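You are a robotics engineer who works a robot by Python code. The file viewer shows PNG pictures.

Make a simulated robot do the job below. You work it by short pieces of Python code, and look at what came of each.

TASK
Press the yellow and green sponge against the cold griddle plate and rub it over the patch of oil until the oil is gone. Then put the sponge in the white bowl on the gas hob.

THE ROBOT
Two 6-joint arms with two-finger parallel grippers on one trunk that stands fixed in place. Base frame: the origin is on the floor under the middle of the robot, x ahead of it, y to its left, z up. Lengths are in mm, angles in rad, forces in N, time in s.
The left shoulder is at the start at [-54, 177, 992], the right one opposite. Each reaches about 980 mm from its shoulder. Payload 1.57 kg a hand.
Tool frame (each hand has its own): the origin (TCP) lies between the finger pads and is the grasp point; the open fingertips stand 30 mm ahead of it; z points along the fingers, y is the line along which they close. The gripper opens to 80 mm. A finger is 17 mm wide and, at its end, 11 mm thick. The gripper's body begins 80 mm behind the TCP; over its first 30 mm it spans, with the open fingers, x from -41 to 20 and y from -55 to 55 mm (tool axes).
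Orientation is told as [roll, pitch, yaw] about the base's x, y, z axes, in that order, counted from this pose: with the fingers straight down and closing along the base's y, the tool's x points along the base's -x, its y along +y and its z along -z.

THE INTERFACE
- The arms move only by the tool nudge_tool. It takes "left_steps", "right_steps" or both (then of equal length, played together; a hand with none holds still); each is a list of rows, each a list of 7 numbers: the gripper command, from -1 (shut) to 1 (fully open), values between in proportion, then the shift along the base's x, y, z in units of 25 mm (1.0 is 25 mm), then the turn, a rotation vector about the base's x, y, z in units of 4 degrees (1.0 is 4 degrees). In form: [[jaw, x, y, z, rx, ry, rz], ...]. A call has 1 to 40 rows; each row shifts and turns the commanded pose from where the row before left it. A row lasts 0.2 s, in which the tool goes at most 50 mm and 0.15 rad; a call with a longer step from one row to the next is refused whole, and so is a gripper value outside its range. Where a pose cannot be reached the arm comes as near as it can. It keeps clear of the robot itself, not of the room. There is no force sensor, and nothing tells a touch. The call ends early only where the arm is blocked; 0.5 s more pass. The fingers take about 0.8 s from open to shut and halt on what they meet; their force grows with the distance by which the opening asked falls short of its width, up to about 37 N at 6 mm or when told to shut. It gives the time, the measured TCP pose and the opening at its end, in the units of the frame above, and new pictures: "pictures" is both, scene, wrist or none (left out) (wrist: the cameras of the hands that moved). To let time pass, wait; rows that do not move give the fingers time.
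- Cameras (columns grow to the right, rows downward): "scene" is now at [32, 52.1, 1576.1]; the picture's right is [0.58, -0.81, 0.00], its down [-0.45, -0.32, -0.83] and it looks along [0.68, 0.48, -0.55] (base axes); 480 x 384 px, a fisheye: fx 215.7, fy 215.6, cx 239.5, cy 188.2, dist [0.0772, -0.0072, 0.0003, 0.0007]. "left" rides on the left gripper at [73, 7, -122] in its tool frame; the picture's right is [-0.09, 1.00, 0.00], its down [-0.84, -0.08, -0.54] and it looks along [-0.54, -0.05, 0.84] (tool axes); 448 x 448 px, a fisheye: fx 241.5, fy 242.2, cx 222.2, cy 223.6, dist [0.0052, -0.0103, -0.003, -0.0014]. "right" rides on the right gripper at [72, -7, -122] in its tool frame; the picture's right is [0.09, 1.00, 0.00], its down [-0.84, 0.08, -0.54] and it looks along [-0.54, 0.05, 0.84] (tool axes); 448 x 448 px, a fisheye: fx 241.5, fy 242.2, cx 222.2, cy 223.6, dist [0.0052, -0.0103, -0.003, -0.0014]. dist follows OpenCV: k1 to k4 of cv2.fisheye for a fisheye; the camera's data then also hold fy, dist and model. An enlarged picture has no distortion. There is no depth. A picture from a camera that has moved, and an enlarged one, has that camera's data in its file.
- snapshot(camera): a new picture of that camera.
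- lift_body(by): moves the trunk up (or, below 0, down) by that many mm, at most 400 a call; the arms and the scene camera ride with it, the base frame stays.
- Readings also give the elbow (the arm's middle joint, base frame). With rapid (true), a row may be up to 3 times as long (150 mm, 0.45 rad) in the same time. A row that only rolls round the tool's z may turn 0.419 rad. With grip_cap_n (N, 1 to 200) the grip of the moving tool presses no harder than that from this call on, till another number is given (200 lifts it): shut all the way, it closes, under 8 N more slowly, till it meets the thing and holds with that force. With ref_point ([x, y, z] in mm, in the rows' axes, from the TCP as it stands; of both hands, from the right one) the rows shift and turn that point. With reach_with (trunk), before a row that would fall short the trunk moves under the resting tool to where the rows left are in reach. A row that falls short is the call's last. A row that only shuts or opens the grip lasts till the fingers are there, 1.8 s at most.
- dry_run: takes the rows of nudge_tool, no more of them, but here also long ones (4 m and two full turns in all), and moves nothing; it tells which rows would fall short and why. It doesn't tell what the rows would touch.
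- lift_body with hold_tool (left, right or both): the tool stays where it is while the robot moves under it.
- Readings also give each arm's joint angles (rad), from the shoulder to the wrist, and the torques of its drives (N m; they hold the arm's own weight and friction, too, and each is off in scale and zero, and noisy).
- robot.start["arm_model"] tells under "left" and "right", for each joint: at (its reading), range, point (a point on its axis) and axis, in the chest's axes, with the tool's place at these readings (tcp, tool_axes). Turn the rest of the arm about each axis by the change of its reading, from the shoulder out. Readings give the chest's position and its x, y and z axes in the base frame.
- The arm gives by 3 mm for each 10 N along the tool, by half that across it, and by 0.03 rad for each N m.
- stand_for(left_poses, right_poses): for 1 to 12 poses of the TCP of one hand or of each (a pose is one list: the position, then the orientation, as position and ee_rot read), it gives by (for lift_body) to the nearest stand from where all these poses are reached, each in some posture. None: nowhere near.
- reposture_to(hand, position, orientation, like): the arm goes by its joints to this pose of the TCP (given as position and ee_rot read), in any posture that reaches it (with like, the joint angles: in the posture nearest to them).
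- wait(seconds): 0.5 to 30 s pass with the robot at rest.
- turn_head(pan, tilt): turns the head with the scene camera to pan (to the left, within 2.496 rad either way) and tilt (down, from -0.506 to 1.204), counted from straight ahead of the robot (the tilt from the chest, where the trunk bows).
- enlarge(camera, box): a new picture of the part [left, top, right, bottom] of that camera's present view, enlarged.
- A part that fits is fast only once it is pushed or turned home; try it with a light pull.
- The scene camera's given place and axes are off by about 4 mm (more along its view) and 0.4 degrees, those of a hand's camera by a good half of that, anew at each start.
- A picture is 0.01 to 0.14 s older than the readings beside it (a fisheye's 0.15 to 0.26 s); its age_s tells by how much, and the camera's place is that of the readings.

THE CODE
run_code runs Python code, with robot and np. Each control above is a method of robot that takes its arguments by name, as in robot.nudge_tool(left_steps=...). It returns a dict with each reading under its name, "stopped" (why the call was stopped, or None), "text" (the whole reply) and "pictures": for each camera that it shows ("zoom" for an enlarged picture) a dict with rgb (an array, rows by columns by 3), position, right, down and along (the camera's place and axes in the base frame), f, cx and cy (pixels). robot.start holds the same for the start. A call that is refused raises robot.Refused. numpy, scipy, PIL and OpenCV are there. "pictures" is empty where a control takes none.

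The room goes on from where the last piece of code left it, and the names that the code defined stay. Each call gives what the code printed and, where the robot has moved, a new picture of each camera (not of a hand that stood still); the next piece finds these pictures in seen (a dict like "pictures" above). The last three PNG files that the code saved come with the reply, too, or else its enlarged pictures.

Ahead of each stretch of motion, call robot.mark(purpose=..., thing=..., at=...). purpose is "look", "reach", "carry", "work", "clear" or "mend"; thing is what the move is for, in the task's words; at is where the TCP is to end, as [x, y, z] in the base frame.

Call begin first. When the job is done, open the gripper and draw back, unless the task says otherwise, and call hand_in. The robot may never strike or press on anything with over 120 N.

Request:
begin()

```text
The code runs in /workdir/runs/start0.
t: 0.0
left_position: [389.1, 278.3, 1187.2]
left_ee_rot: [0.0, -0.001, 0.001]
left_finger_gap: 80.1
left_joint angles: [0.26, 0.01, 0.0, 1.15, 0.037, 1.433, -0.262]
left_joint torques: [0.3, -12.37, -0.09, -9.97, -0.15, 0.07, 0.02]
left_elbow: [-2.5, 177.9, 1332.3]
right_position: [410.3, -54.3, 1161.0]
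right_ee_rot: [0.001, 0.001, 0.001]
right_finger_gap: 80.3
right_joint angles: [-0.293, 0.073, 0.0, 1.22, -0.042, 1.435, 0.297]
right_joint torques: [-0.66, -15.31, 0.16, -9.9, 0.16, 0.19, 0.13]
right_elbow: [15.2, -171.1, 1326.6]
trunk travel left (down, up): [-275.0, 53.0]
chest position: [-83.7, -0.2, 996.1]
chest axes: [[0.9899, 0.0, -0.1418], [0.0, 1.0, 0.0], [0.1418, 0.0, 0.9899]]
head pan, tilt: [0.62, 0.588]
at 0 s; pictures: scene, right, left
```

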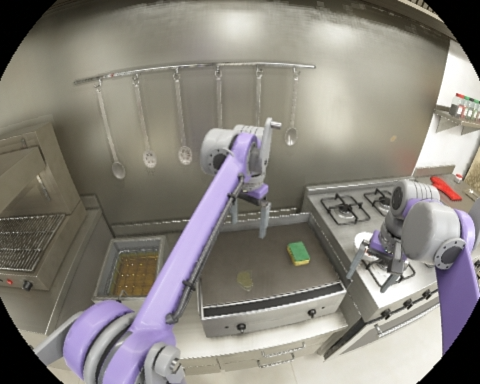

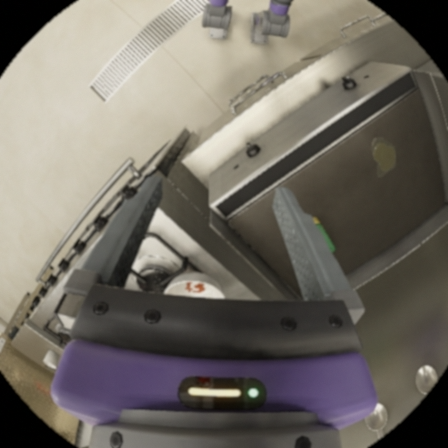

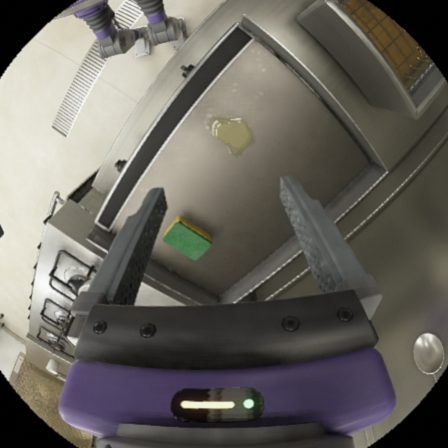

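```python
import cv2, json
from PIL import Image
print(robot.start.keys())
for k,v in robot.start['pictures'].items():
    print(k, {a:b for a,b in v.items() if a!='rgb'})
print(robot.start['arm_model'])
print(robot.start['text'])
z=robot.enlarge(camera='scene', box=[180,190,380,350])
print({a:b for a,b in z['pictures']['zoom'].items() if a!='rgb'})
z2=robot.enlarge(camera='scene', box=[320,190,440,310])
z3=robot.enlarge(camera='left', box=[120,80,320,280])
```

```text
dict_keys(['stopped', 'text', 't', 'left_position', 'left_ee_rot', 'left_finger_gap', 'left_joint angles', 'left_joint torques', 'left_elbow', 'right_position', 'right_ee_rot', 'right_finger_gap', 'right_joint angles', 'right_joint torques', 'right_elbow', 'trunk travel left (down, up)', 'chest position', 'chest axes', 'head pan, tilt', 'pictures', 'arm_model'])
scene {'position': array([  32. ,   52.1, 1576.1]), 'right': array([ 0.5806, -0.8142,  0.    ]), 'down': array([-0.4513, -0.3218, -0.8323]), 'along': array([ 0.6777,  0.4833, -0.5543]), 'f': 215.7, 'cx': 239.5, 'cy': 188.2, 'fy': 215.6, 'dist': array([ 0.0772, -0.0072,  0.0003,  0.0007]), 'model': 'fisheye', 'age_s': 0.195}
right {'position': array([ 338.1,  -59.1, 1282.8]), 'right': array([-0.0929,  0.9956,  0.0018]), 'down': array([0.8361, 0.0771, 0.5431]), 'along': array([ 0.5406,  0.052 , -0.8397]), 'f': 241.5, 'cx': 222.2, 'cy': 223.6, 'fy': 242.2, 'dist': array([ 0.0052, -0.0103, -0.003 , -0.0014]), 'model': 'fisheye', 'age_s': 0.258}
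left {'position': array([ 316.6,  284.4, 1307.6]), 'right': array([9.180e-02, 9.958e-01, 8.000e-04]), 'down': array([ 0.8364, -0.0775,  0.5427]), 'along': array([ 0.5404, -0.0491, -0.84  ]), 'f': 241.5, 'cx': 222.2, 'cy': 223.6, 'fy': 242.2, 'dist': array([ 0.0052, -0.0103, -0.003 , -0.0014]), 'model': 'fisheye', 'age_s': 0.21}
{'left': {'at': [0.26005, 0.01065, 0.0, 1.14982, 0.03683, 1.43326, -0.2625], 'range': [[-2.25147, 2.25147], [-0.90757, 1.46608], [0.0, 0.0], [0.48869, 2.9147], [-2.86234, 2.86234], [-2.00713, 2.00713], [-3.00197, 3.00197]], 'point': [[30.0, 176.6, -161.9], [30.0, 176.6, 0.0], [31.1, 176.8, 103.0], [33.5, 177.5, 343.2], [313.0, 251.8, 472.7], [409.6, 277.5, 472.7], [418.8, 277.5, 408.3]], 'axis': [[0.0, 0.0, 1.0], [0.0, 0.0, 0.0], [0.0, 0.0, 0.0], [0.0, 0.0, 0.0], [-0.9664, -0.2571, 0.0], [-0.2569, 0.9657, -0.0367], [-0.1418, -0.0001, 0.9899]], 'slides': [False, False, False, False, False, False, False], 'tcp': [440.8, 277.5, 254.9], 'tool_axes': [[-0.9899, 0.0, -0.1418], [0.0, 1.0, 0.0001], [0.1418, 0.0001, -0.9899]]}, 'right': {'at': [-0.29356, 0.07243, 0.0, 1.21964, -0.04136, 1.43414, 0.29618], 'range': [[-2.25147, 2.25147], [-0.90757, 1.46608], [0.0, 0.0], [0.48869, 2.9147], [-2.86234, 2.86234], [-2.00713, 2.00713], [-3.00197, 3.00197]], 'point': [[30.0, -176.6, -161.9], [30.0, -176.6, 0.0], [37.1, -174.4, 102.7], [53.8, -169.4, 342.3], [338.5, -83.3, 451.3], [434.2, -54.4, 451.3], [443.5, -54.4, 387.0]], 'axis': [[0.0, 0.0, -1.0], [0.0, 0.0, 0.0], [0.0, 0.0, 0.0], [0.0, 0.0, 0.0], [0.9572, 0.2893, 0.0], [-0.2891, 0.9564, -0.0414], [0.1422, 0.0001, -0.9898]], 'slides': [False, False, False, False, False, False, False], 'tcp': [465.5, -54.3, 233.5], 'tool_axes': [[-0.9898, -0.0002, -0.1422], [-0.0002, 1.0, 0.0001], [0.1422, 0.0001, -0.9898]]}}
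t: 0.0
left_position: [389.1, 278.3, 1187.2]
left_ee_rot: [0.0, -0.001, 0.001]
left_finger_gap: 80.1
left_joint angles: [0.26, 0.01, 0.0, 1.15, 0.037, 1.433, -0.262]
left_joint torques: [0.3, -12.37, -0.09, -9.97, -0.15, 0.07, 0.02]
left_elbow: [-2.5, 177.9, 1332.3]
right_position: [410.3, -54.3, 1161.0]
right_ee_rot: [0.001, 0.001, 0.001]
right_finger_gap: 80.3
right_joint angles: [-0.293, 0.073, 0.0, 1.22, -0.042, 1.435, 0.297]
right_joint torques: [-0.66, -15.31, 0.16, -9.9, 0.16, 0.19, 0.13]
right_elbow: [15.2, -171.1, 1326.6]
trunk travel left (down, up): [-275.0, 53.0]
chest position: [-83.7, -0.2, 996.1]
chest axes: [[0.9899, 0.0, -0.1418], [0.0, 1.0, 0.0], [0.1418, 0.0, 0.9899]]
head pan, tilt: [0.62, 0.588]
{'position': array([  32. ,   52.1, 1576.1]), 'right': array([ 0.5806, -0.8142,  0.    ]), 'down': array([-0.4513, -0.3218, -0.8323]), 'along': array([ 0.6777,  0.4833, -0.5543]), 'f': 393.2, 'cx': 130.4, 'cy': 36.9, 'age_s': 0.195}
at 0 s; pictures: 002_zoom.png, 003_zoom.png, 004_zoom.png
```

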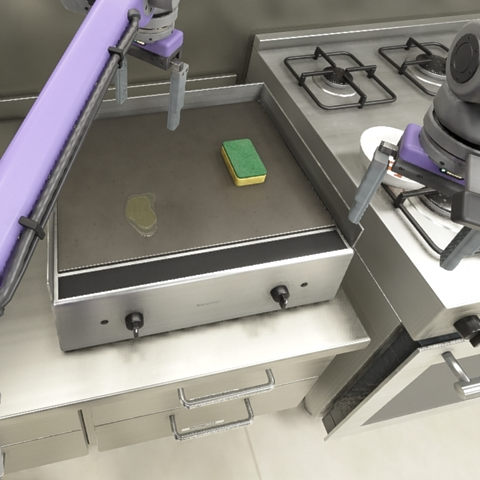

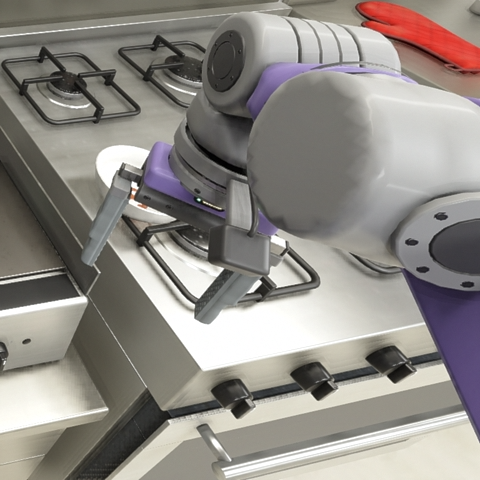

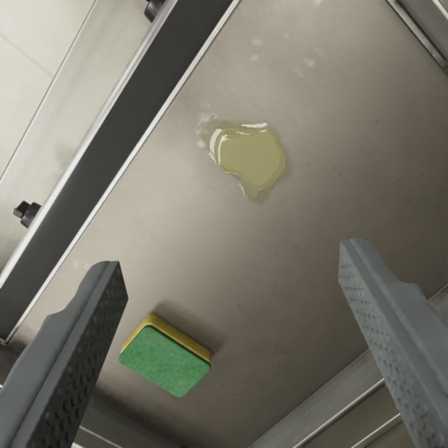

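```python
def ray(p,u,v):
    if 'dist' in p and p.get('model')=='fisheye':
        x=(u-p['cx'])/p['f']; y=(v-p['cy'])/p.get('fy',p['f'])
        td=np.hypot(x,y); k=p['dist']; t=td
        for _ in range(20):
            t=td/(1+k[0]*t**2+k[1]*t**4+k[2]*t**6+k[3]*t**8)
        s=np.sin(t)/td if td>1e-9 else 1
        d=x*s*p['right']+y*s*p['down']+np.cos(t)*p['along']
    else:
        d=(u-p['cx'])/p['f']*p['right']+(v-p['cy'])/p['f']*p['down']+p['along']
    return np.array(p['position'],float), d/np.linalg.norm(d)
def proj(p,X):
    d=np.array(X,float)-p['position']
    x,y,z=d@p['right'],d@p['down'],d@p['along']
    if p.get('model')=='fisheye':
        r=np.hypot(x,y); t=np.arctan2(r,z); k=p['dist']
        td=t*(1+k[0]*t**2+k[1]*t**4+k[2]*t**6+k[3]*t**8)
        return np.array([p['cx']+p['f']*td*x/r, p['cy']+p['fy']*td*y/r])
    return np.array([p['cx']+p['f']*x/z,p['cy']+p['f']*y/z])
def onz(p,u,v,z):
    o,d=ray(p,u,v); return o+d*(z-o[2])/d[2]
def tri(*obs):
    A=np.zeros((3,3));b=np.zeros(3);R=[]
    for p,u,v in obs:
        o,d=ray(p,u,v);M=np.eye(3)-np.outer(d,d);A+=M;b+=M@o;R.append((o,M))
    X=np.linalg.solve(A,b)
    return X.round(1),[round(float(np.linalg.norm(M@(X-o))),1) for o,M in R]
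def zoom(cam,box):
    return robot.enlarge(camera=cam,box=box)['pictures']['zoom']
def save(p,name,scale=2,grid=50):
    im=Image.fromarray(p['rgb'] if isinstance(p,dict) else p)
    im=im.resize((im.width*scale,im.height*scale),Image.BICUBIC)
    im.save(name)
np.set_printoptions(suppress=True,precision=2)
S1=zoom('scene',[270,225,330,285])
L1=zoom('left',[148,198,228,278])
L2=zoom('left',[190,92,270,172])
S2=zoom('scene',[215,250,275,310])
save(S1,'S1.png');save(L1,'L1.png');save(L2,'L2.png')
```

```text
at 0 s; pictures: S1.png, L1.png, L2.png
```

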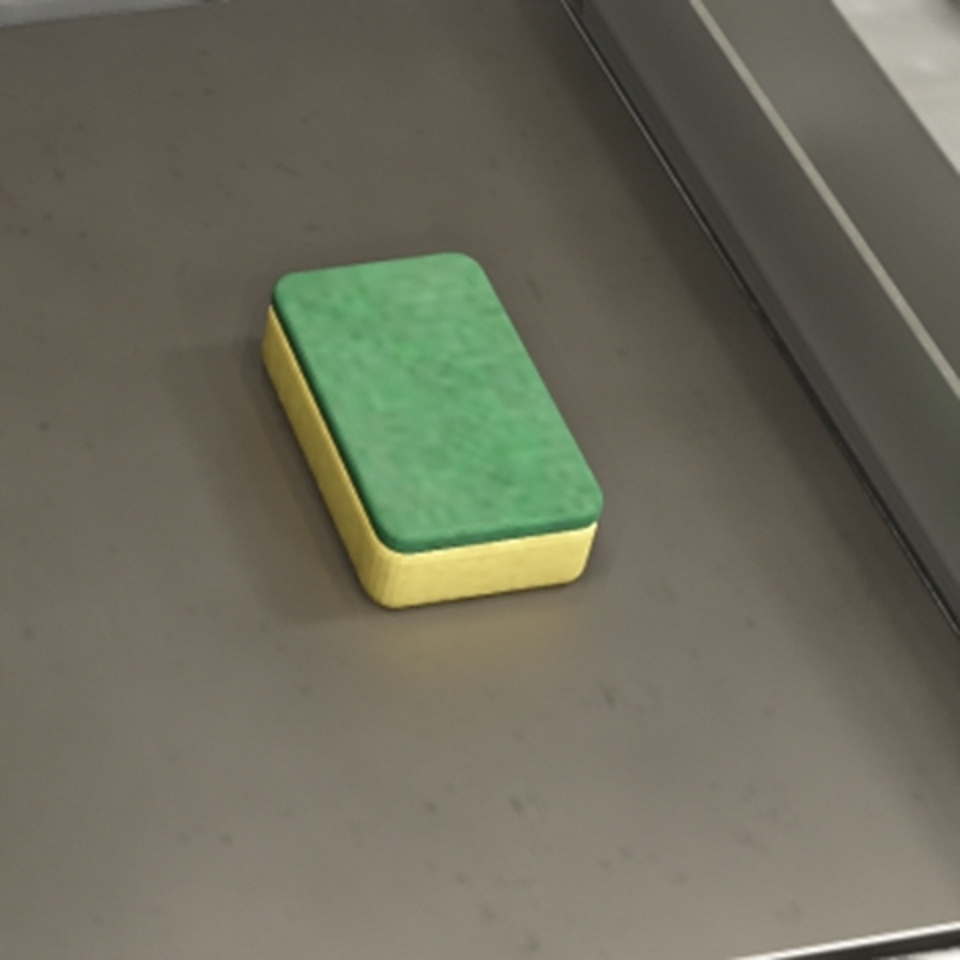

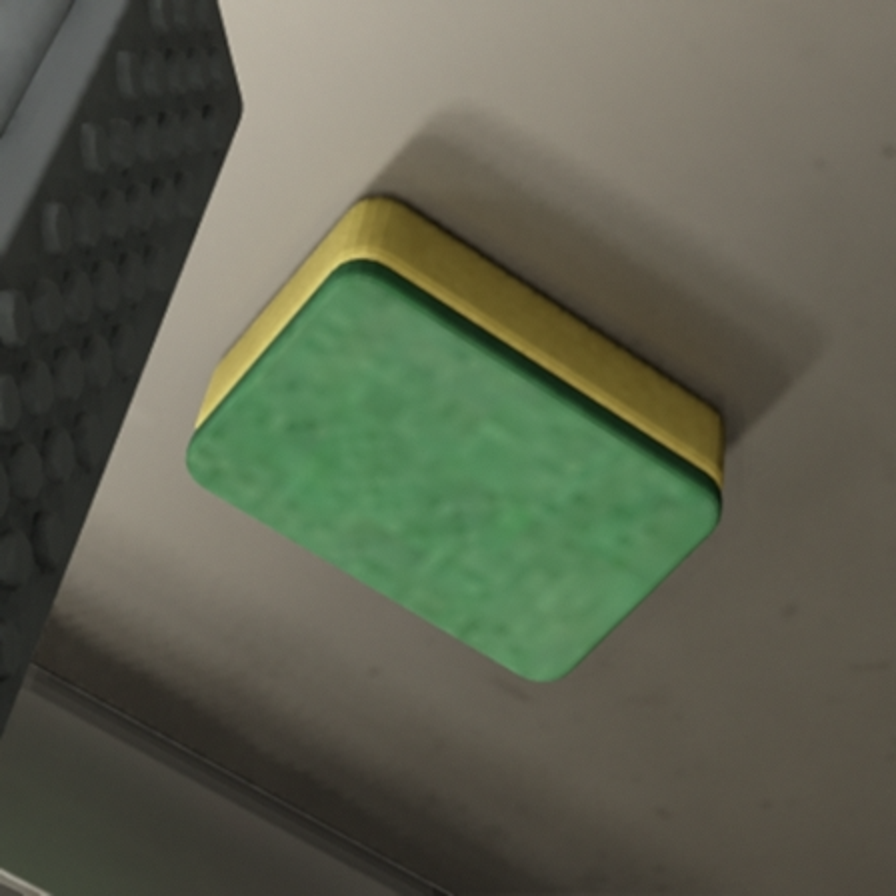

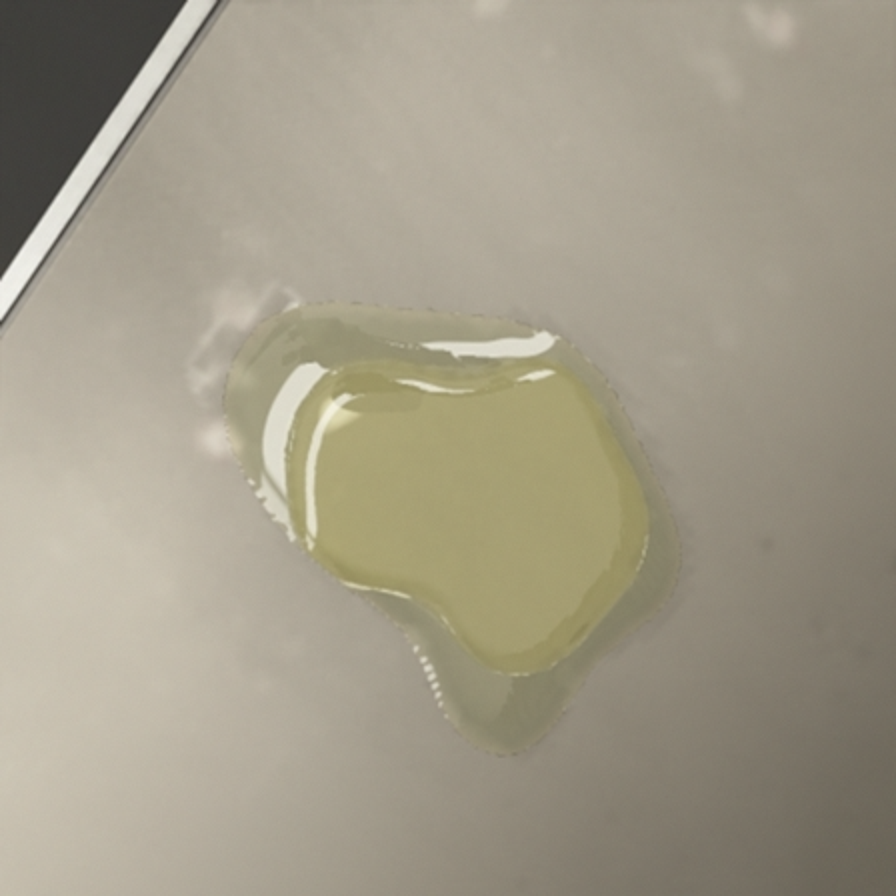

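```python
def h(u,v): return (u/2-0.25,v/2-0.25)
# top corners (rounded corner midpoints)
cs={'nearL':((392,536),(360,277)),'nearR':((597,508),(190,464)),'farR':((469,257),(544,680)),'farL':((280,280),(716,512))}
for k,(a,b) in cs.items():
    print(k,tri((S1,*h(*a)),(L1,*h(*b))))
print('bottom nearL',tri((S1,*h(383,604)),(L1,*h(376,197))))
R1=zoom('right',[130,220,250,340])
R2=zoom('right',[345,115,425,195])
save(S2,'S2.png');save(R1,'R1.png');save(R2,'R2.png')
```

```text
nearL (array([575.2, 169.6, 892.5]), [1.4, 1.4])
nearR (array([616.2, 127.2, 892.6]), [1.5, 1.5])
farR (array([679.9, 189.3, 893.2]), [2.3, 2.3])
farL (array([636.3, 231.1, 896. ]), [2.3, 2.3])
bottom nearL (array([575.4, 168.1, 863.2]), [2.0, 2.0])
at 0 s; pictures: S2.png, R1.png, R2.png
```

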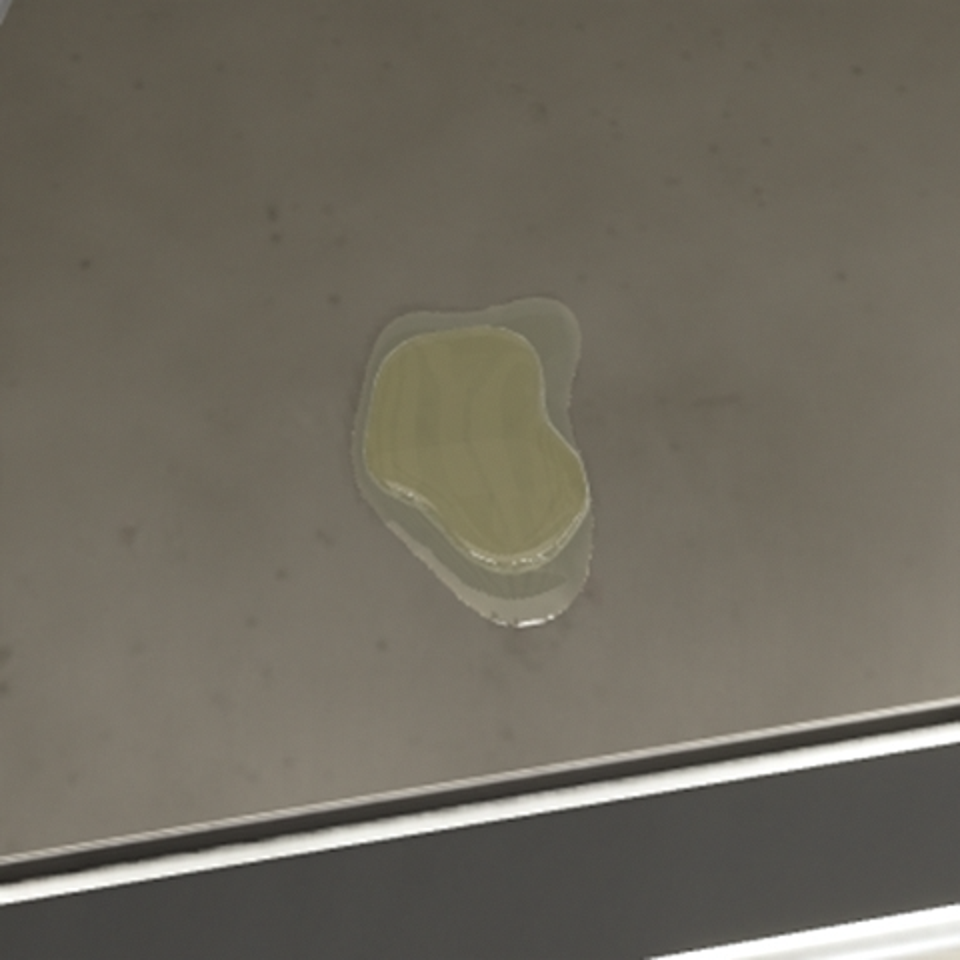

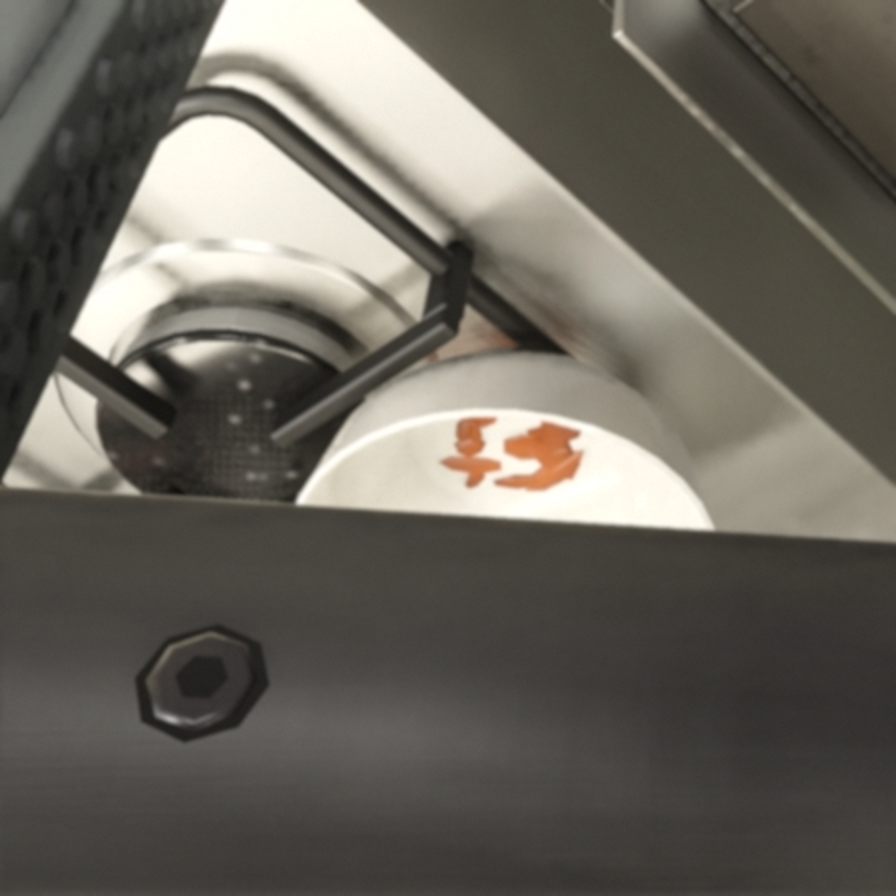

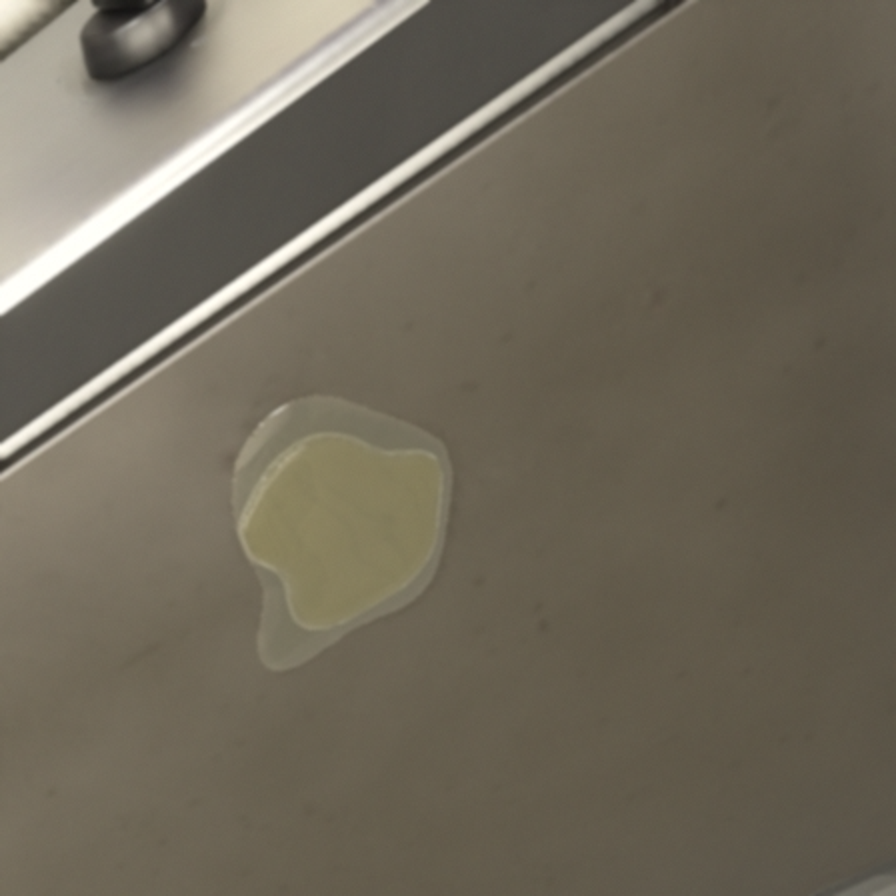

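```python
for nm,a,b,c in [('speck',(334,300),(767,543),(479,581)),('tip',(562,303),(508,754),(275,668)),('notch',(550,422),(425,603),(280,572))]:
    print(nm,tri((S2,*h(*a)),(L2,*h(*b)),(R2,*h(*c))), tri((L2,*h(*b)),(R2,*h(*c))), tri((S2,*h(*a)),(L2,*h(*b))))
zp=864
outl=[(300,305),(400,305),(520,320),(580,360),(640,440),(680,540),(660,615),(590,670),(540,740),(508,754),(450,720),(400,630),(300,550),(240,470),(225,400),(250,335)]
O=np.array([onz(L2,*h(*q),zp) for q in outl]);print(O)
L0=robot.start['pictures']['left'];S0=robot.start['pictures']['scene'];R0=robot.start['pictures']['right']
B1=zoom('scene',[345,215,405,275]); save(B1,'B1.png')
W=zoom('scene',[290,150,480,340]); save(W,'W.png')
LW=zoom('left',[20,170,170,370]); save(LW,'LW.png')
```

```text
speck (array([425.7, 353.6, 855.3]), [3.9, 2.8, 2.2]) (array([425.1, 353.2, 852.2]), [1.4, 1.4]) (array([419. , 349.7, 873. ]), [0.4, 0.4])
tip (array([461.6, 301.5, 855. ]), [4.0, 2.4, 2.4]) (array([461.1, 300.9, 851.8]), [0.8, 0.8]) (array([454.8, 299.6, 871.1]), [0.8, 0.8])
notch (array([430.2, 286.2, 854.2]), [3.1, 1.9, 2.0]) (array([429.6, 286.4, 850.9]), [0.5, 0.5]) (array([426.7, 285.5, 864.5]), [1.2, 1.2])
[[372.22 268.11 864.  ]
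 [373.86 285.89 864.  ]
 [378.27 307.09 864.  ]
 [385.86 317.52 864.  ]
 [400.43 327.97 864.  ]
 [418.79 335.01 864.  ]
 [432.25 330.97 864.  ]
 [441.43 317.23 864.  ]
 [454.18 306.89 864.  ]
 [456.38 300.45 864.  ]
 [448.61 289.5  864.  ]
 [430.47 281.16 864.  ]
 [414.01 263.61 864.  ]
 [398.84 254.07 864.  ]
 [386.63 252.81 864.  ]
 [376.27 258.64 864.  ]]
at 0 s; pictures: B1.png, W.png, LW.png
```

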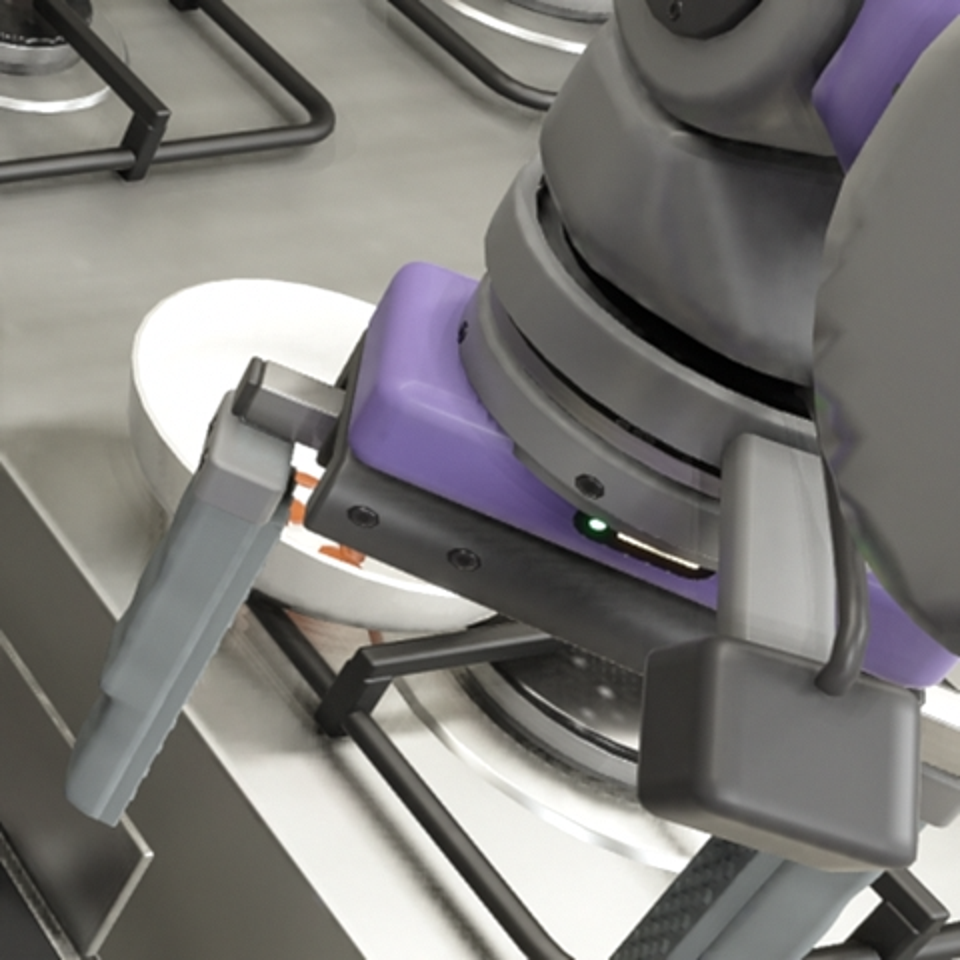

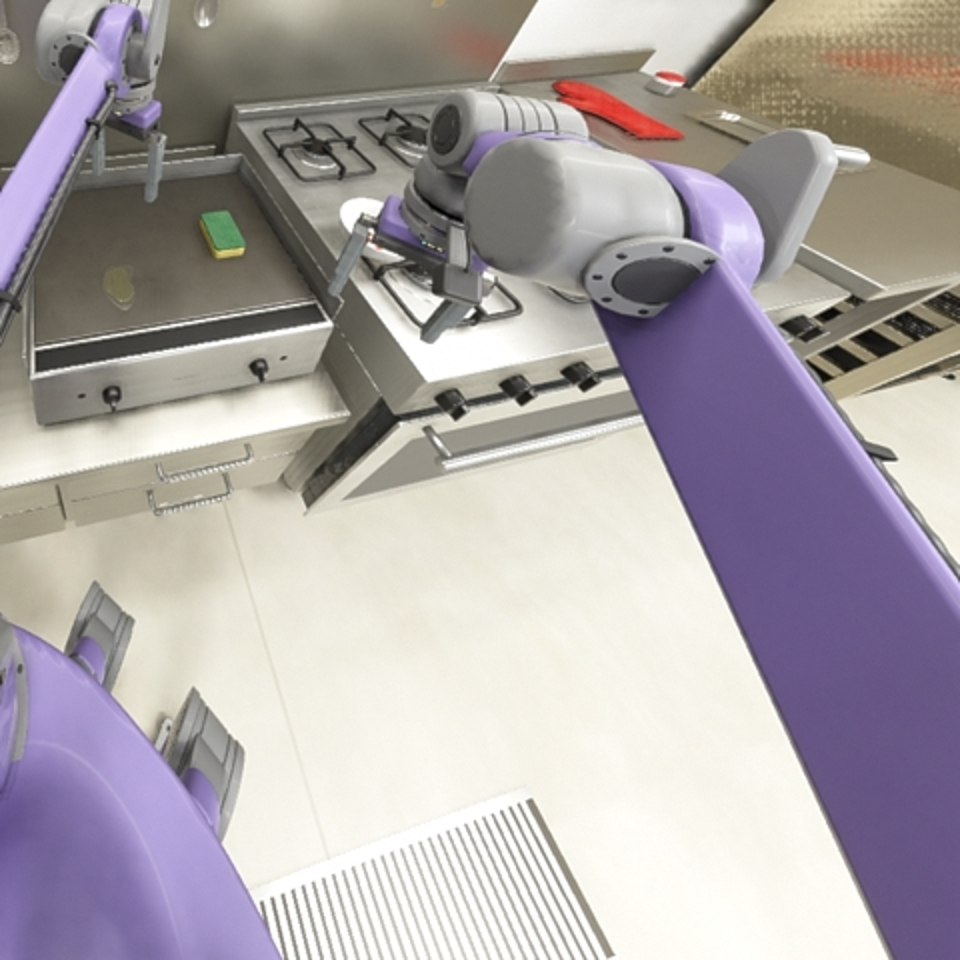

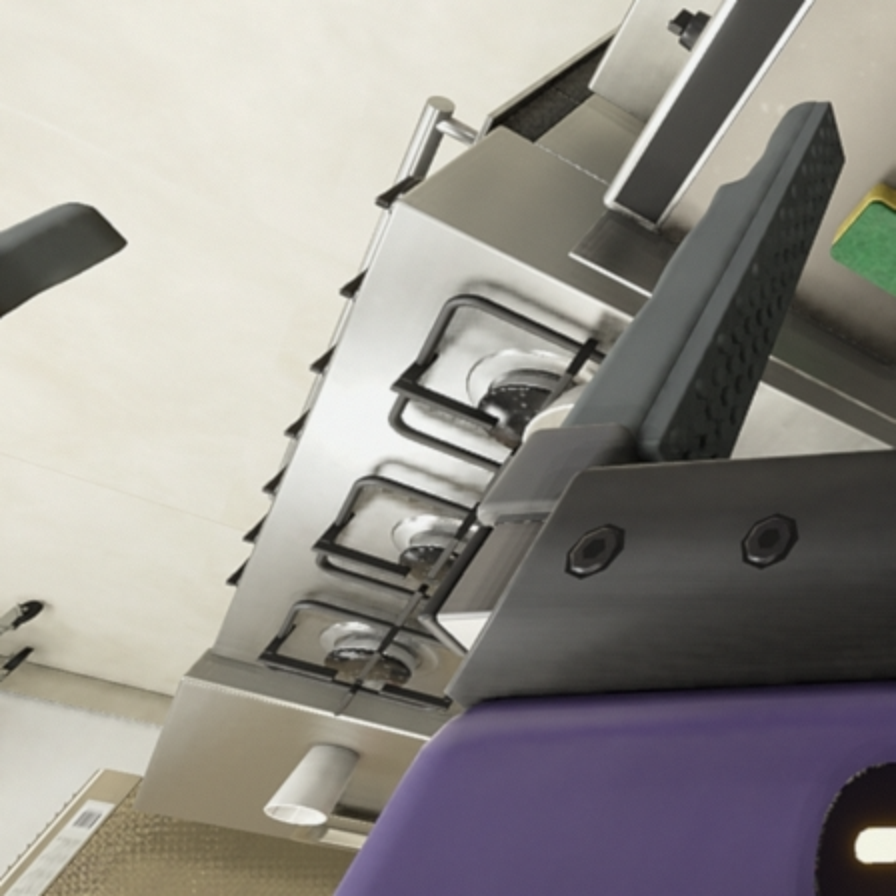

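```python
from scipy.optimize import least_squares
print('bracket',tri((B1,*h(368,657)),(R1,*h(452,318)),(LW,*h(592,342))))
print('bracket foot',tri((B1,*h(330,725)),(R1,*h(460,245))))
print('griddle side wall corner',tri((B1,*h(151,853)),(R1,*h(617,36)),(LW,*h(570,254))))
rimB=[(135,335),(150,310),(185,287),(250,279),(320,287),(370,303),(133,375),(150,420),(185,465),(290,545),(350,572),(420,592)]
rimR=[(300,500),(340,458),(400,424),(480,408),(560,415),(630,443),(690,490),(712,525)]
def res(x):
    r=[]
    for P,pts in ((B1,rimB),(R1,rimR)):
        for q in pts:
            X=onz(P,*h(*q),x[2]); r.append(np.hypot(*(X[:2]-x[:2]))-x[3])
    return r
s=least_squares(res,[700,-130,980,80]);print(s.x,np.array(s.fun))
for q in [(244,22),(384,172),(220,303),(98,228)]:
    print(q,onz(L0,*q,860),onz(L0,*q,900))
print(robot.start['arm_model']['left']['range'])
```

```text
bracket (array([ 708.9, -104.5,  891.2]), [12.7, 3.9, 16.6])
bracket foot (array([ 682.2, -101.1,  894.8]), [3.0, 3.0])
griddle side wall corner (array([586.5, -56.7, 908.3]), [2.3, 1.6, 0.9])
[762.77 -79.71 955.5   71.5 ] [ 0.01  0.34  0.88  0.09  0.48 -0.26 -0.52 -0.96 -1.91 -2.56 -3.04 -3.13
 -1.24 -0.2   2.47  4.28  4.27  2.13  0.09 -1.2 ]
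(244, 22) [199.97 332.99 860.  ] [210.39 328.65 900.  ]
(384, 172) [499.36 639.04 860.  ] [483.03 607.34 900.  ]
(220, 303) [879.15 226.46 860.  ] [828.88 231.64 900.  ]
(98, 228) [589.19 -46.29 860.  ] [564.83 -16.74 900.  ]
[[-2.25147, 2.25147], [-0.90757, 1.46608], [0.0, 0.0], [0.48869, 2.9147], [-2.86234, 2.86234], [-2.00713, 2.00713], [-3.00197, 3.00197]]
at 0 s; pictures: none, as the robot has not moved
```

```python
yaw=np.radians(44)
for hand in ('left','right'):
    for name,poses in [('grasp+wipe',[[627,180,895,0,0,yaw],[415,295,895,0,0,yaw]]),
                   ('all level',[[627,180,895,0,0,yaw],[415,295,895,0,0,yaw],[760,-85,950,0,0,0],[760,-85,1040,0,0,0]]),
                   ('all tilt15',[[627,180,895,0,-0.26,yaw],[415,295,895,0,-0.26,yaw],[760,-85,950,0,-0.26,0],[760,-85,1040,0,-0.26,0]]),
                   ('all tilt25',[[627,180,895,0,-0.44,yaw],[415,295,895,0,-0.44,yaw],[760,-85,950,0,-0.44,0],[760,-85,1040,0,-0.44,0]])]:
        try:
            r=robot.stand_for(**{hand+'_poses':poses}); print(hand,name,r['text'])
        except Exception as e: print(hand,name,e)
for z in (930,940,950,960,970,980):
    s=least_squares(lambda x:res([x[0],x[1],z,x[2]]),[760,-80,72]);print(z,s.x,s.cost)
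```

```text
left grasp+wipe by: 0.0
left all level by: None
left all tilt15 by: None
left all tilt25 by: None
right grasp+wipe by: None
right all level by: None
right all tilt15 by: None
right all tilt25 by: None
930 [792.22 -83.11  73.85] 56.41960838481886
940 [780.67 -81.78  72.92] 46.5643523378633
950 [769.12 -80.45  72.  ] 41.63931927857588
960 [757.58 -79.11  71.09] 41.40110758869383
970 [746.04 -77.76  70.18] 45.58074898784704
980 [734.5  -76.4   69.29] 53.88119377392659
at 0 s; pictures: scene
```

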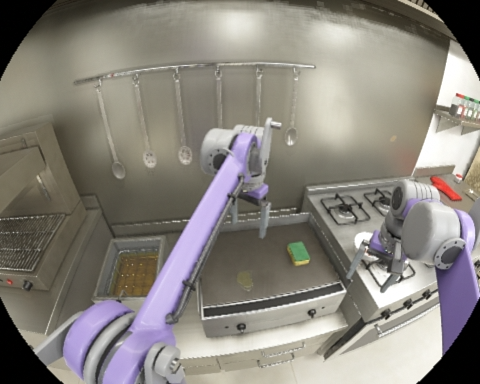

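```python
from scipy.spatial.transform import Rotation as Rot
def sf(hand,poses):
    try: return robot.stand_for(**{hand+'_poses':poses})['text']
    except Exception as e: return str(e)
for hand in ('left','right'):
    for t in (0,15,25,35,45,60):
        y0=-0.3 if hand=='left' else 0.1
        print(hand,t,'bowl960',sf(hand,[[760,-80,960,0,-np.radians(t),y0]]),'| bowl1020',sf(hand,[[760,-80,1020,0,-np.radians(t),y0]]),'| sponge',sf(hand,[[627,180,895,0,-np.radians(t),yaw]]),'| oil',sf(hand,[[415,295,895,0,-np.radians(t),yaw]]))
```

```text
left 0 bowl960 by: None | bowl1020 by: None | sponge by: 0.0 | oil by: 0.0
left 15 bowl960 by: None | bowl1020 by: None | sponge by: 0.0 | oil by: 0.0
left 25 bowl960 by: None | bowl1020 by: None | sponge by: 0.0 | oil by: 0.0
left 35 bowl960 by: None | bowl1020 by: None | sponge by: 0.0 | oil by: 0.0
left 45 bowl960 by: None | bowl1020 by: None | sponge by: 0.0 | oil by: 0.0
left 60 bowl960 by: None | bowl1020 by: None | sponge by: 0.0 | oil by: 0.0
right 0 bowl960 by: None | bowl1020 by: None | sponge by: None | oil by: None
right 15 bowl960 by: None | bowl1020 by: None | sponge by: None | oil by: 0.0
right 25 bowl960 by: None | bowl1020 by: None | sponge by: 0.0 | oil by: 0.0
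right 35 bowl960 by: 0.0 | bowl1020 by: None | sponge by: 0.0 | oil by: 0.0
right 45 bowl960 by: 0.0 | bowl1020 by: 0.0 | sponge by: 0.0 | oil by: 0.0
right 60 bowl960 by: 0.0 | bowl1020 by: 0.0 | sponge by: 0.0 | oil by: 0.0
at 0 s; pictures: scene
```

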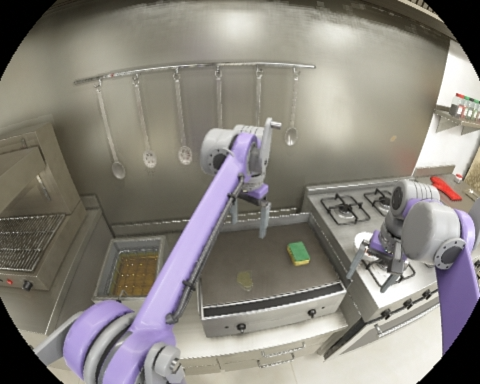

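```python
def E(r,p,y): return Rot.from_euler('xyz',[r,p,y],degrees=True)
cmd={'left':[np.array(robot.start['left_position'],float),Rot.from_euler('xyz',robot.start['left_ee_rot'])],
     'right':[np.array(robot.start['right_position'],float),Rot.from_euler('xyz',robot.start['right_ee_rot'])]}
def rows_from(p0,R0,poses,jaw):
    rows=[];p,R=np.array(p0,float),R0
    for i,(q,Q) in enumerate(poses):
        j=jaw[i] if hasattr(jaw,'__len__') else jaw
        rows.append([float(j)]+list((np.array(q)-p)/25)+list(np.degrees((Q*R.inv()).as_rotvec())/4))
        p,R=np.array(q,float),Q
    return [[float(x) for x in r] for r in rows]
def ease(n):
    t=np.arange(1,n+1)/n
    return 0.35*t+0.65*(0.5-0.5*np.cos(np.pi*t))
def curve(p0,R0,p1,R1,n,ctrl=None):
    out=[];rv=(R1*R0.inv()).as_rotvec();p0=np.array(p0,float);p1=np.array(p1,float)
    for s in ease(n):
        p=p0+(p1-p0)*s if ctrl is None else (1-s)**2*p0+2*s*(1-s)*np.array(ctrl)+s*s*p1
        out.append((p,Rot.from_rotvec(rv*s)*R0))
    return out
def show(r):
    for k in ('stopped','t','left_position','left_ee_rot','right_position','right_ee_rot','right_finger_gap','right_joint angles','right_joint torques','chest position'):
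        print(k,r.get(k))
def go(right=None,left=None,jr=1,jl=1,**kw):
    a={}
    if right: a['right_steps']=rows_from(*cmd['right'],right,jr)
    if left: a['left_steps']=rows_from(*cmd['left'],left,jl)
    r=robot.nudge_tool(**a,**kw)
    if right: cmd['right']=list(right[-1])
    if left: cmd['left']=list(left[-1])
    show(r); return r
Rg=E(0,-30,44)
pre=np.array([585,138,980.])
rp=curve(*cmd['right'],pre,Rg,12,ctrl=[530,70,1110])
lpos=np.array([305,480,1190.]);lR=E(0,-10,-35)
lp=curve(*cmd['left'],lpos,lR,12)
rest=[([620,172,897],Rg),([610,180,930],Rg),([408,288,930],Rg),([408,288,890],Rg),([350,340,890],Rg),([460,230,890],Rg),([440,250,960],Rg),([620,40,1030],E(0,-38,20)),([735,-80,1030],E(0,-42,8)),([750,-80,950],E(0,-40,8))]
d=robot.dry_run(right_steps=rows_from(*cmd['right'],rp+rest,1),left_steps=rows_from(*cmd['left'],lp+[lp[-1]]*len(rest),1))
print(d['text'])
```

```text
every row is in reach
at 0 s; pictures: scene
```

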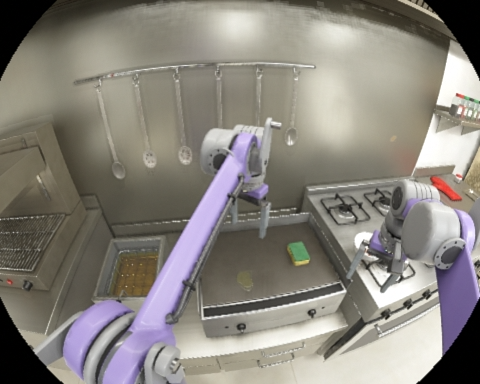

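```python
robot.mark(purpose='reach',thing='yellow and green sponge',at=[585,138,980])
r=go(right=rp,left=lp)
```

```text
stopped None
t 2.9
left_position [303.9, 478.8, 1190.4]
left_ee_rot [-0.001, -0.173, -0.607]
right_position [585.9, 138.0, 980.6]
right_ee_rot [0.004, -0.523, 0.767]
right_finger_gap 80.3
right_joint angles [-0.422, 0.508, 0.0, 1.705, 0.15, 0.956, -0.419]
right_joint torques [-1.2, -23.93, -0.27, -10.08, 0.39, -0.17, 0.16]
chest position [-83.6, -0.3, 996.1]
at 3 s; pictures: scene, right, left
```

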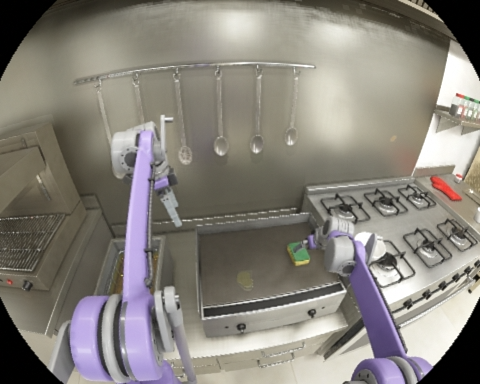

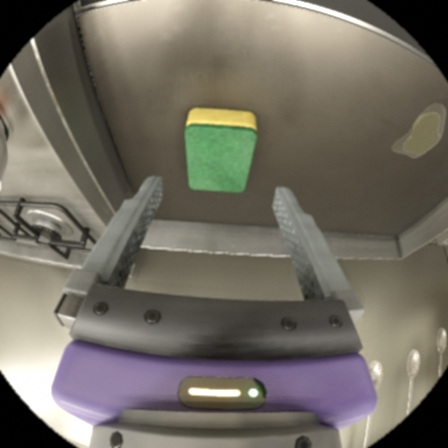

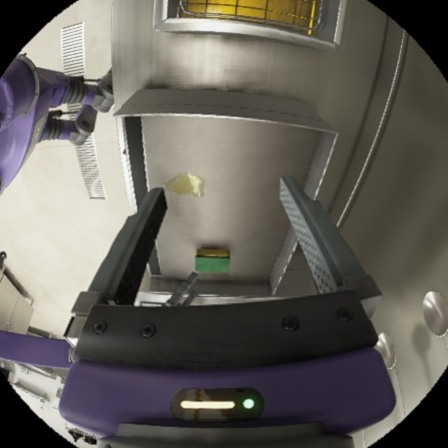

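```python
R3=zoom('right',[165,95,275,205]); L3=zoom('left',[172,225,252,305]); R4=zoom('right',[372,90,448,166]); L4=zoom('left',[150,150,220,220])
save(R3,'R3.png');save(L3,'L3.png');save(R4,'R4.png')
```

```text
at 3 s; pictures: R3.png, L3.png, R4.png
```

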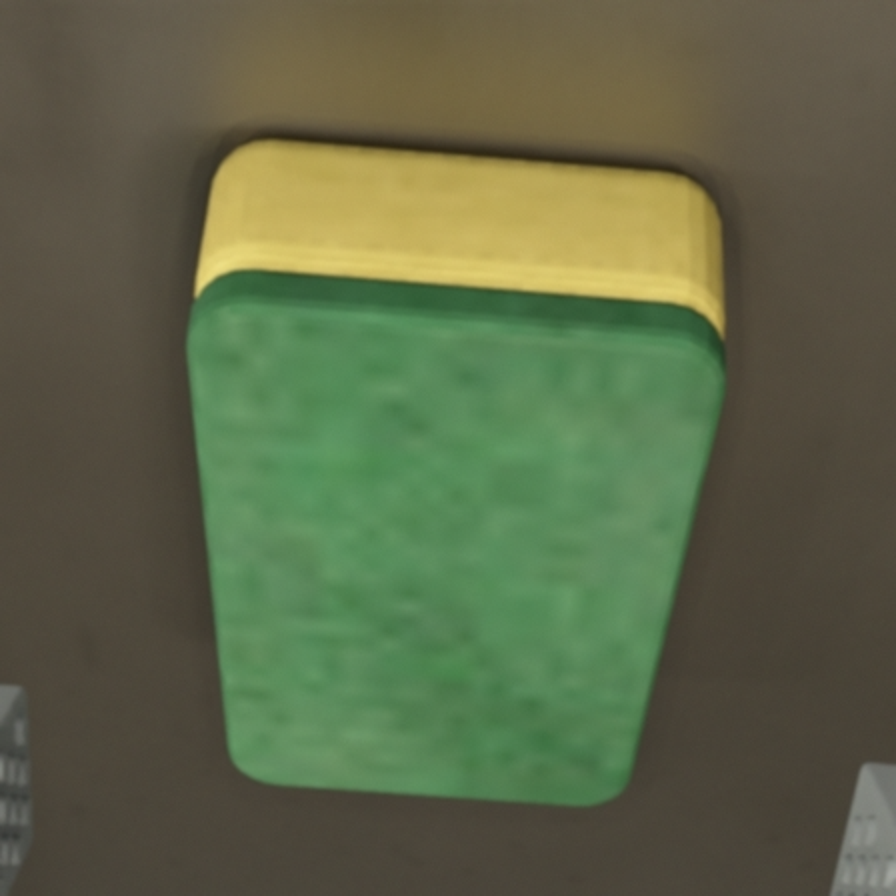

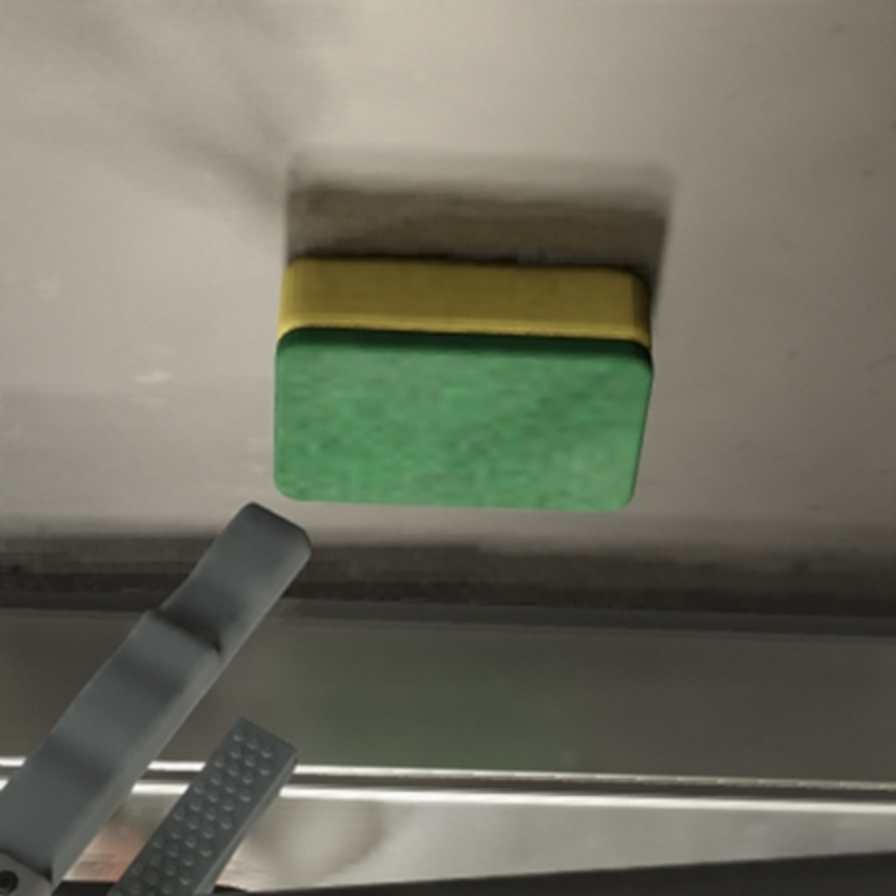

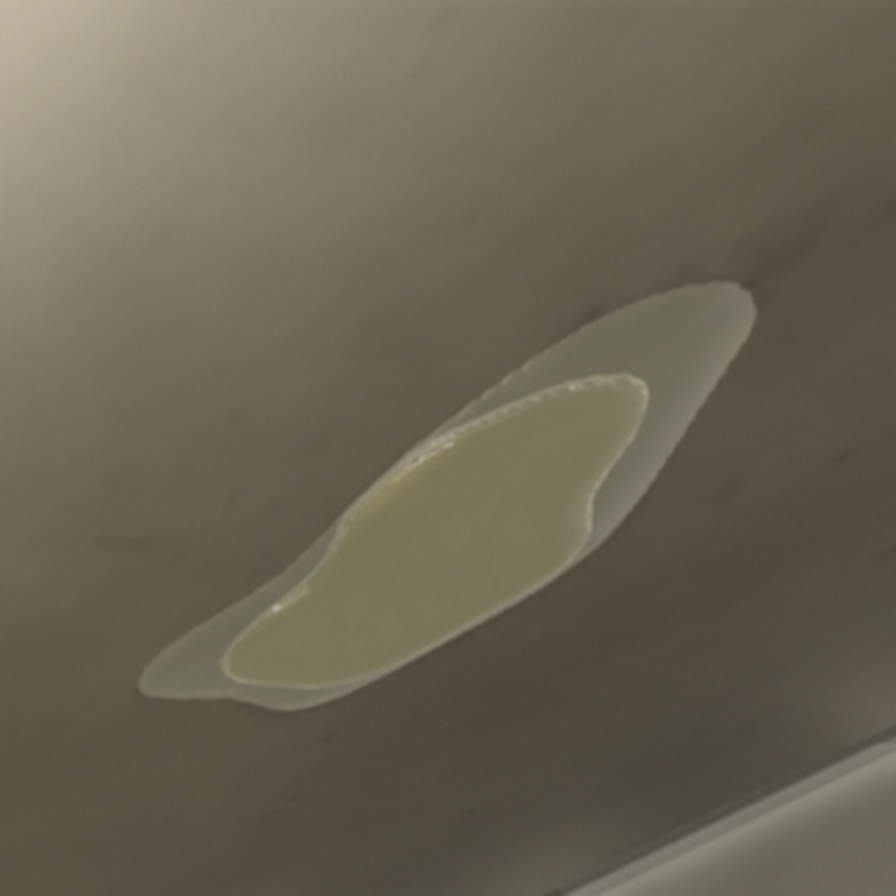

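```python
c2={'nearL':((708,358),(283,350),(360,280)),'nearR':((203,318),(283,492),(190,464)),'farR':((240,773),(626,506),(544,680)),'farL':((618,796),(646,362),(716,512))}
T=[]
for k,(a,b,c) in c2.items():
    x=tri((R3,*h(*a)),(L3,*h(*b)),(L1,*h(*c))); T.append(x[0])
    print(k,x,tri((R3,*h(*a)),(L3,*h(*b))),tri((R3,*h(*a)),(L1,*h(*c))))
print('bottom nearL',tri((R3,*h(708,186)),(L3,*h(292,261)),(L1,*h(376,197))))
print('speck',tri((R4,*h(327,736)),(L2,*h(767,543)),(R2,*h(479,581))),tri((R4,*h(327,736)),(R2,*h(479,581))))
print('tip',tri((R4,*h(139,686)),(L2,*h(508,754)),(R2,*h(275,668))))
T=np.array(T);print(T.mean(0))
for zt in (884,888,892):
    Q=np.array([onz(R3,*h(*v[0]),zt) for v in c2.values()]);print(zt,Q.mean(0),np.linalg.norm(Q[0]-Q[1]),np.linalg.norm(Q[1]-Q[2]),np.degrees(np.arctan2(*((Q[2]+Q[3]-Q[0]-Q[1])[1::-1]))))
    e=[onz(R3,*h(*q),zt) for q in [(188,360),(228,750),(724,400),(632,770)]]
    bb=np.array([-np.sin(yaw),np.cos(yaw),0]);print([round(x@bb,1) for x in e])
print(np.array(r['right_position'])@bb)
```

```text
nearL (array([577.3, 168.4, 887.7]), [2.7, 2.8, 0.4]) (array([577.2, 168.1, 887.9]), [2.7, 2.7]) (array([578.6, 168.9, 888. ]), [1.3, 1.3])
nearR (array([618.3, 126.6, 888.2]), [2.7, 2.1, 0.8]) (array([618.8, 126.9, 888.2]), [2.4, 2.4]) (array([618.2, 126.5, 890. ]), [1.7, 1.7])
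farR (array([683.1, 189.6, 887.3]), [2.3, 1.8, 1.4]) (array([683.8, 190.3, 887.2]), [1.9, 1.9]) (array([681.7, 188.7, 889.8]), [1.4, 1.4])
farL (array([639.6, 232. , 887.7]), [1.7, 2.0, 1.2]) (array([639.7, 232.9, 887.4]), [1.7, 1.7]) (array([639. , 231. , 889.9]), [0.6, 0.6])
bottom nearL (array([576.7, 168.2, 858.2]), [2.5, 1.9, 0.7])
speck (array([425.9, 353.4, 854.1]), [3.0, 2.7, 1.3]) (array([427.2, 352.8, 855.2]), [1.8, 1.8])
tip (array([461.7, 301.2, 854.4]), [3.4, 2.3, 1.8])
[629.57 179.15 887.72]
884 [635.49 183.73 884.  ] 60.36524604474992 91.90151578071682 45.35965915441943
[np.float64(-342.7), np.float64(-341.4), np.float64(-276.9), np.float64(-275.6)]
888 [632.29 180.5  888.  ] 58.91590040141858 89.694996794385 45.35965915441945
[np.float64(-342.0), np.float64(-340.8), np.float64(-277.8), np.float64(-276.5)]
892 [629.08 177.27 892.  ] 57.46655475808725 87.48847780805329 45.35965915441939
[np.float64(-341.3), np.float64(-340.1), np.float64(-278.7), np.float64(-277.4)]
-307.7314468051926
at 3 s; pictures: none, as the robot has not moved
```

```python
Rg=E(0,-30,45.2)
G=np.array([621.6,171.2,894.5])
robot.mark(purpose='reach',thing='yellow and green sponge',at=list(G))
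r=go(right=curve(*cmd['right'],G,Rg,6,ctrl=[611,161,935]))
L5=zoom('left',[172,215,252,295]); save(L5,'L5.png')
```

```text
stopped None
t 4.5
left_position [303.9, 478.4, 1190.4]
left_ee_rot [-0.001, -0.173, -0.607]
right_position [620.3, 171.2, 895.6]
right_ee_rot [0.005, -0.532, 0.782]
right_finger_gap 80.3
right_joint angles [-0.436, 0.737, 0.0, 1.82, 0.154, 0.949, -0.424]
right_joint torques [-1.75, -26.24, -0.04, -9.65, 0.26, -0.24, 0.24]
chest position [-83.7, -0.2, 996.1]
at 5 s; pictures: scene, right, L5.png
```

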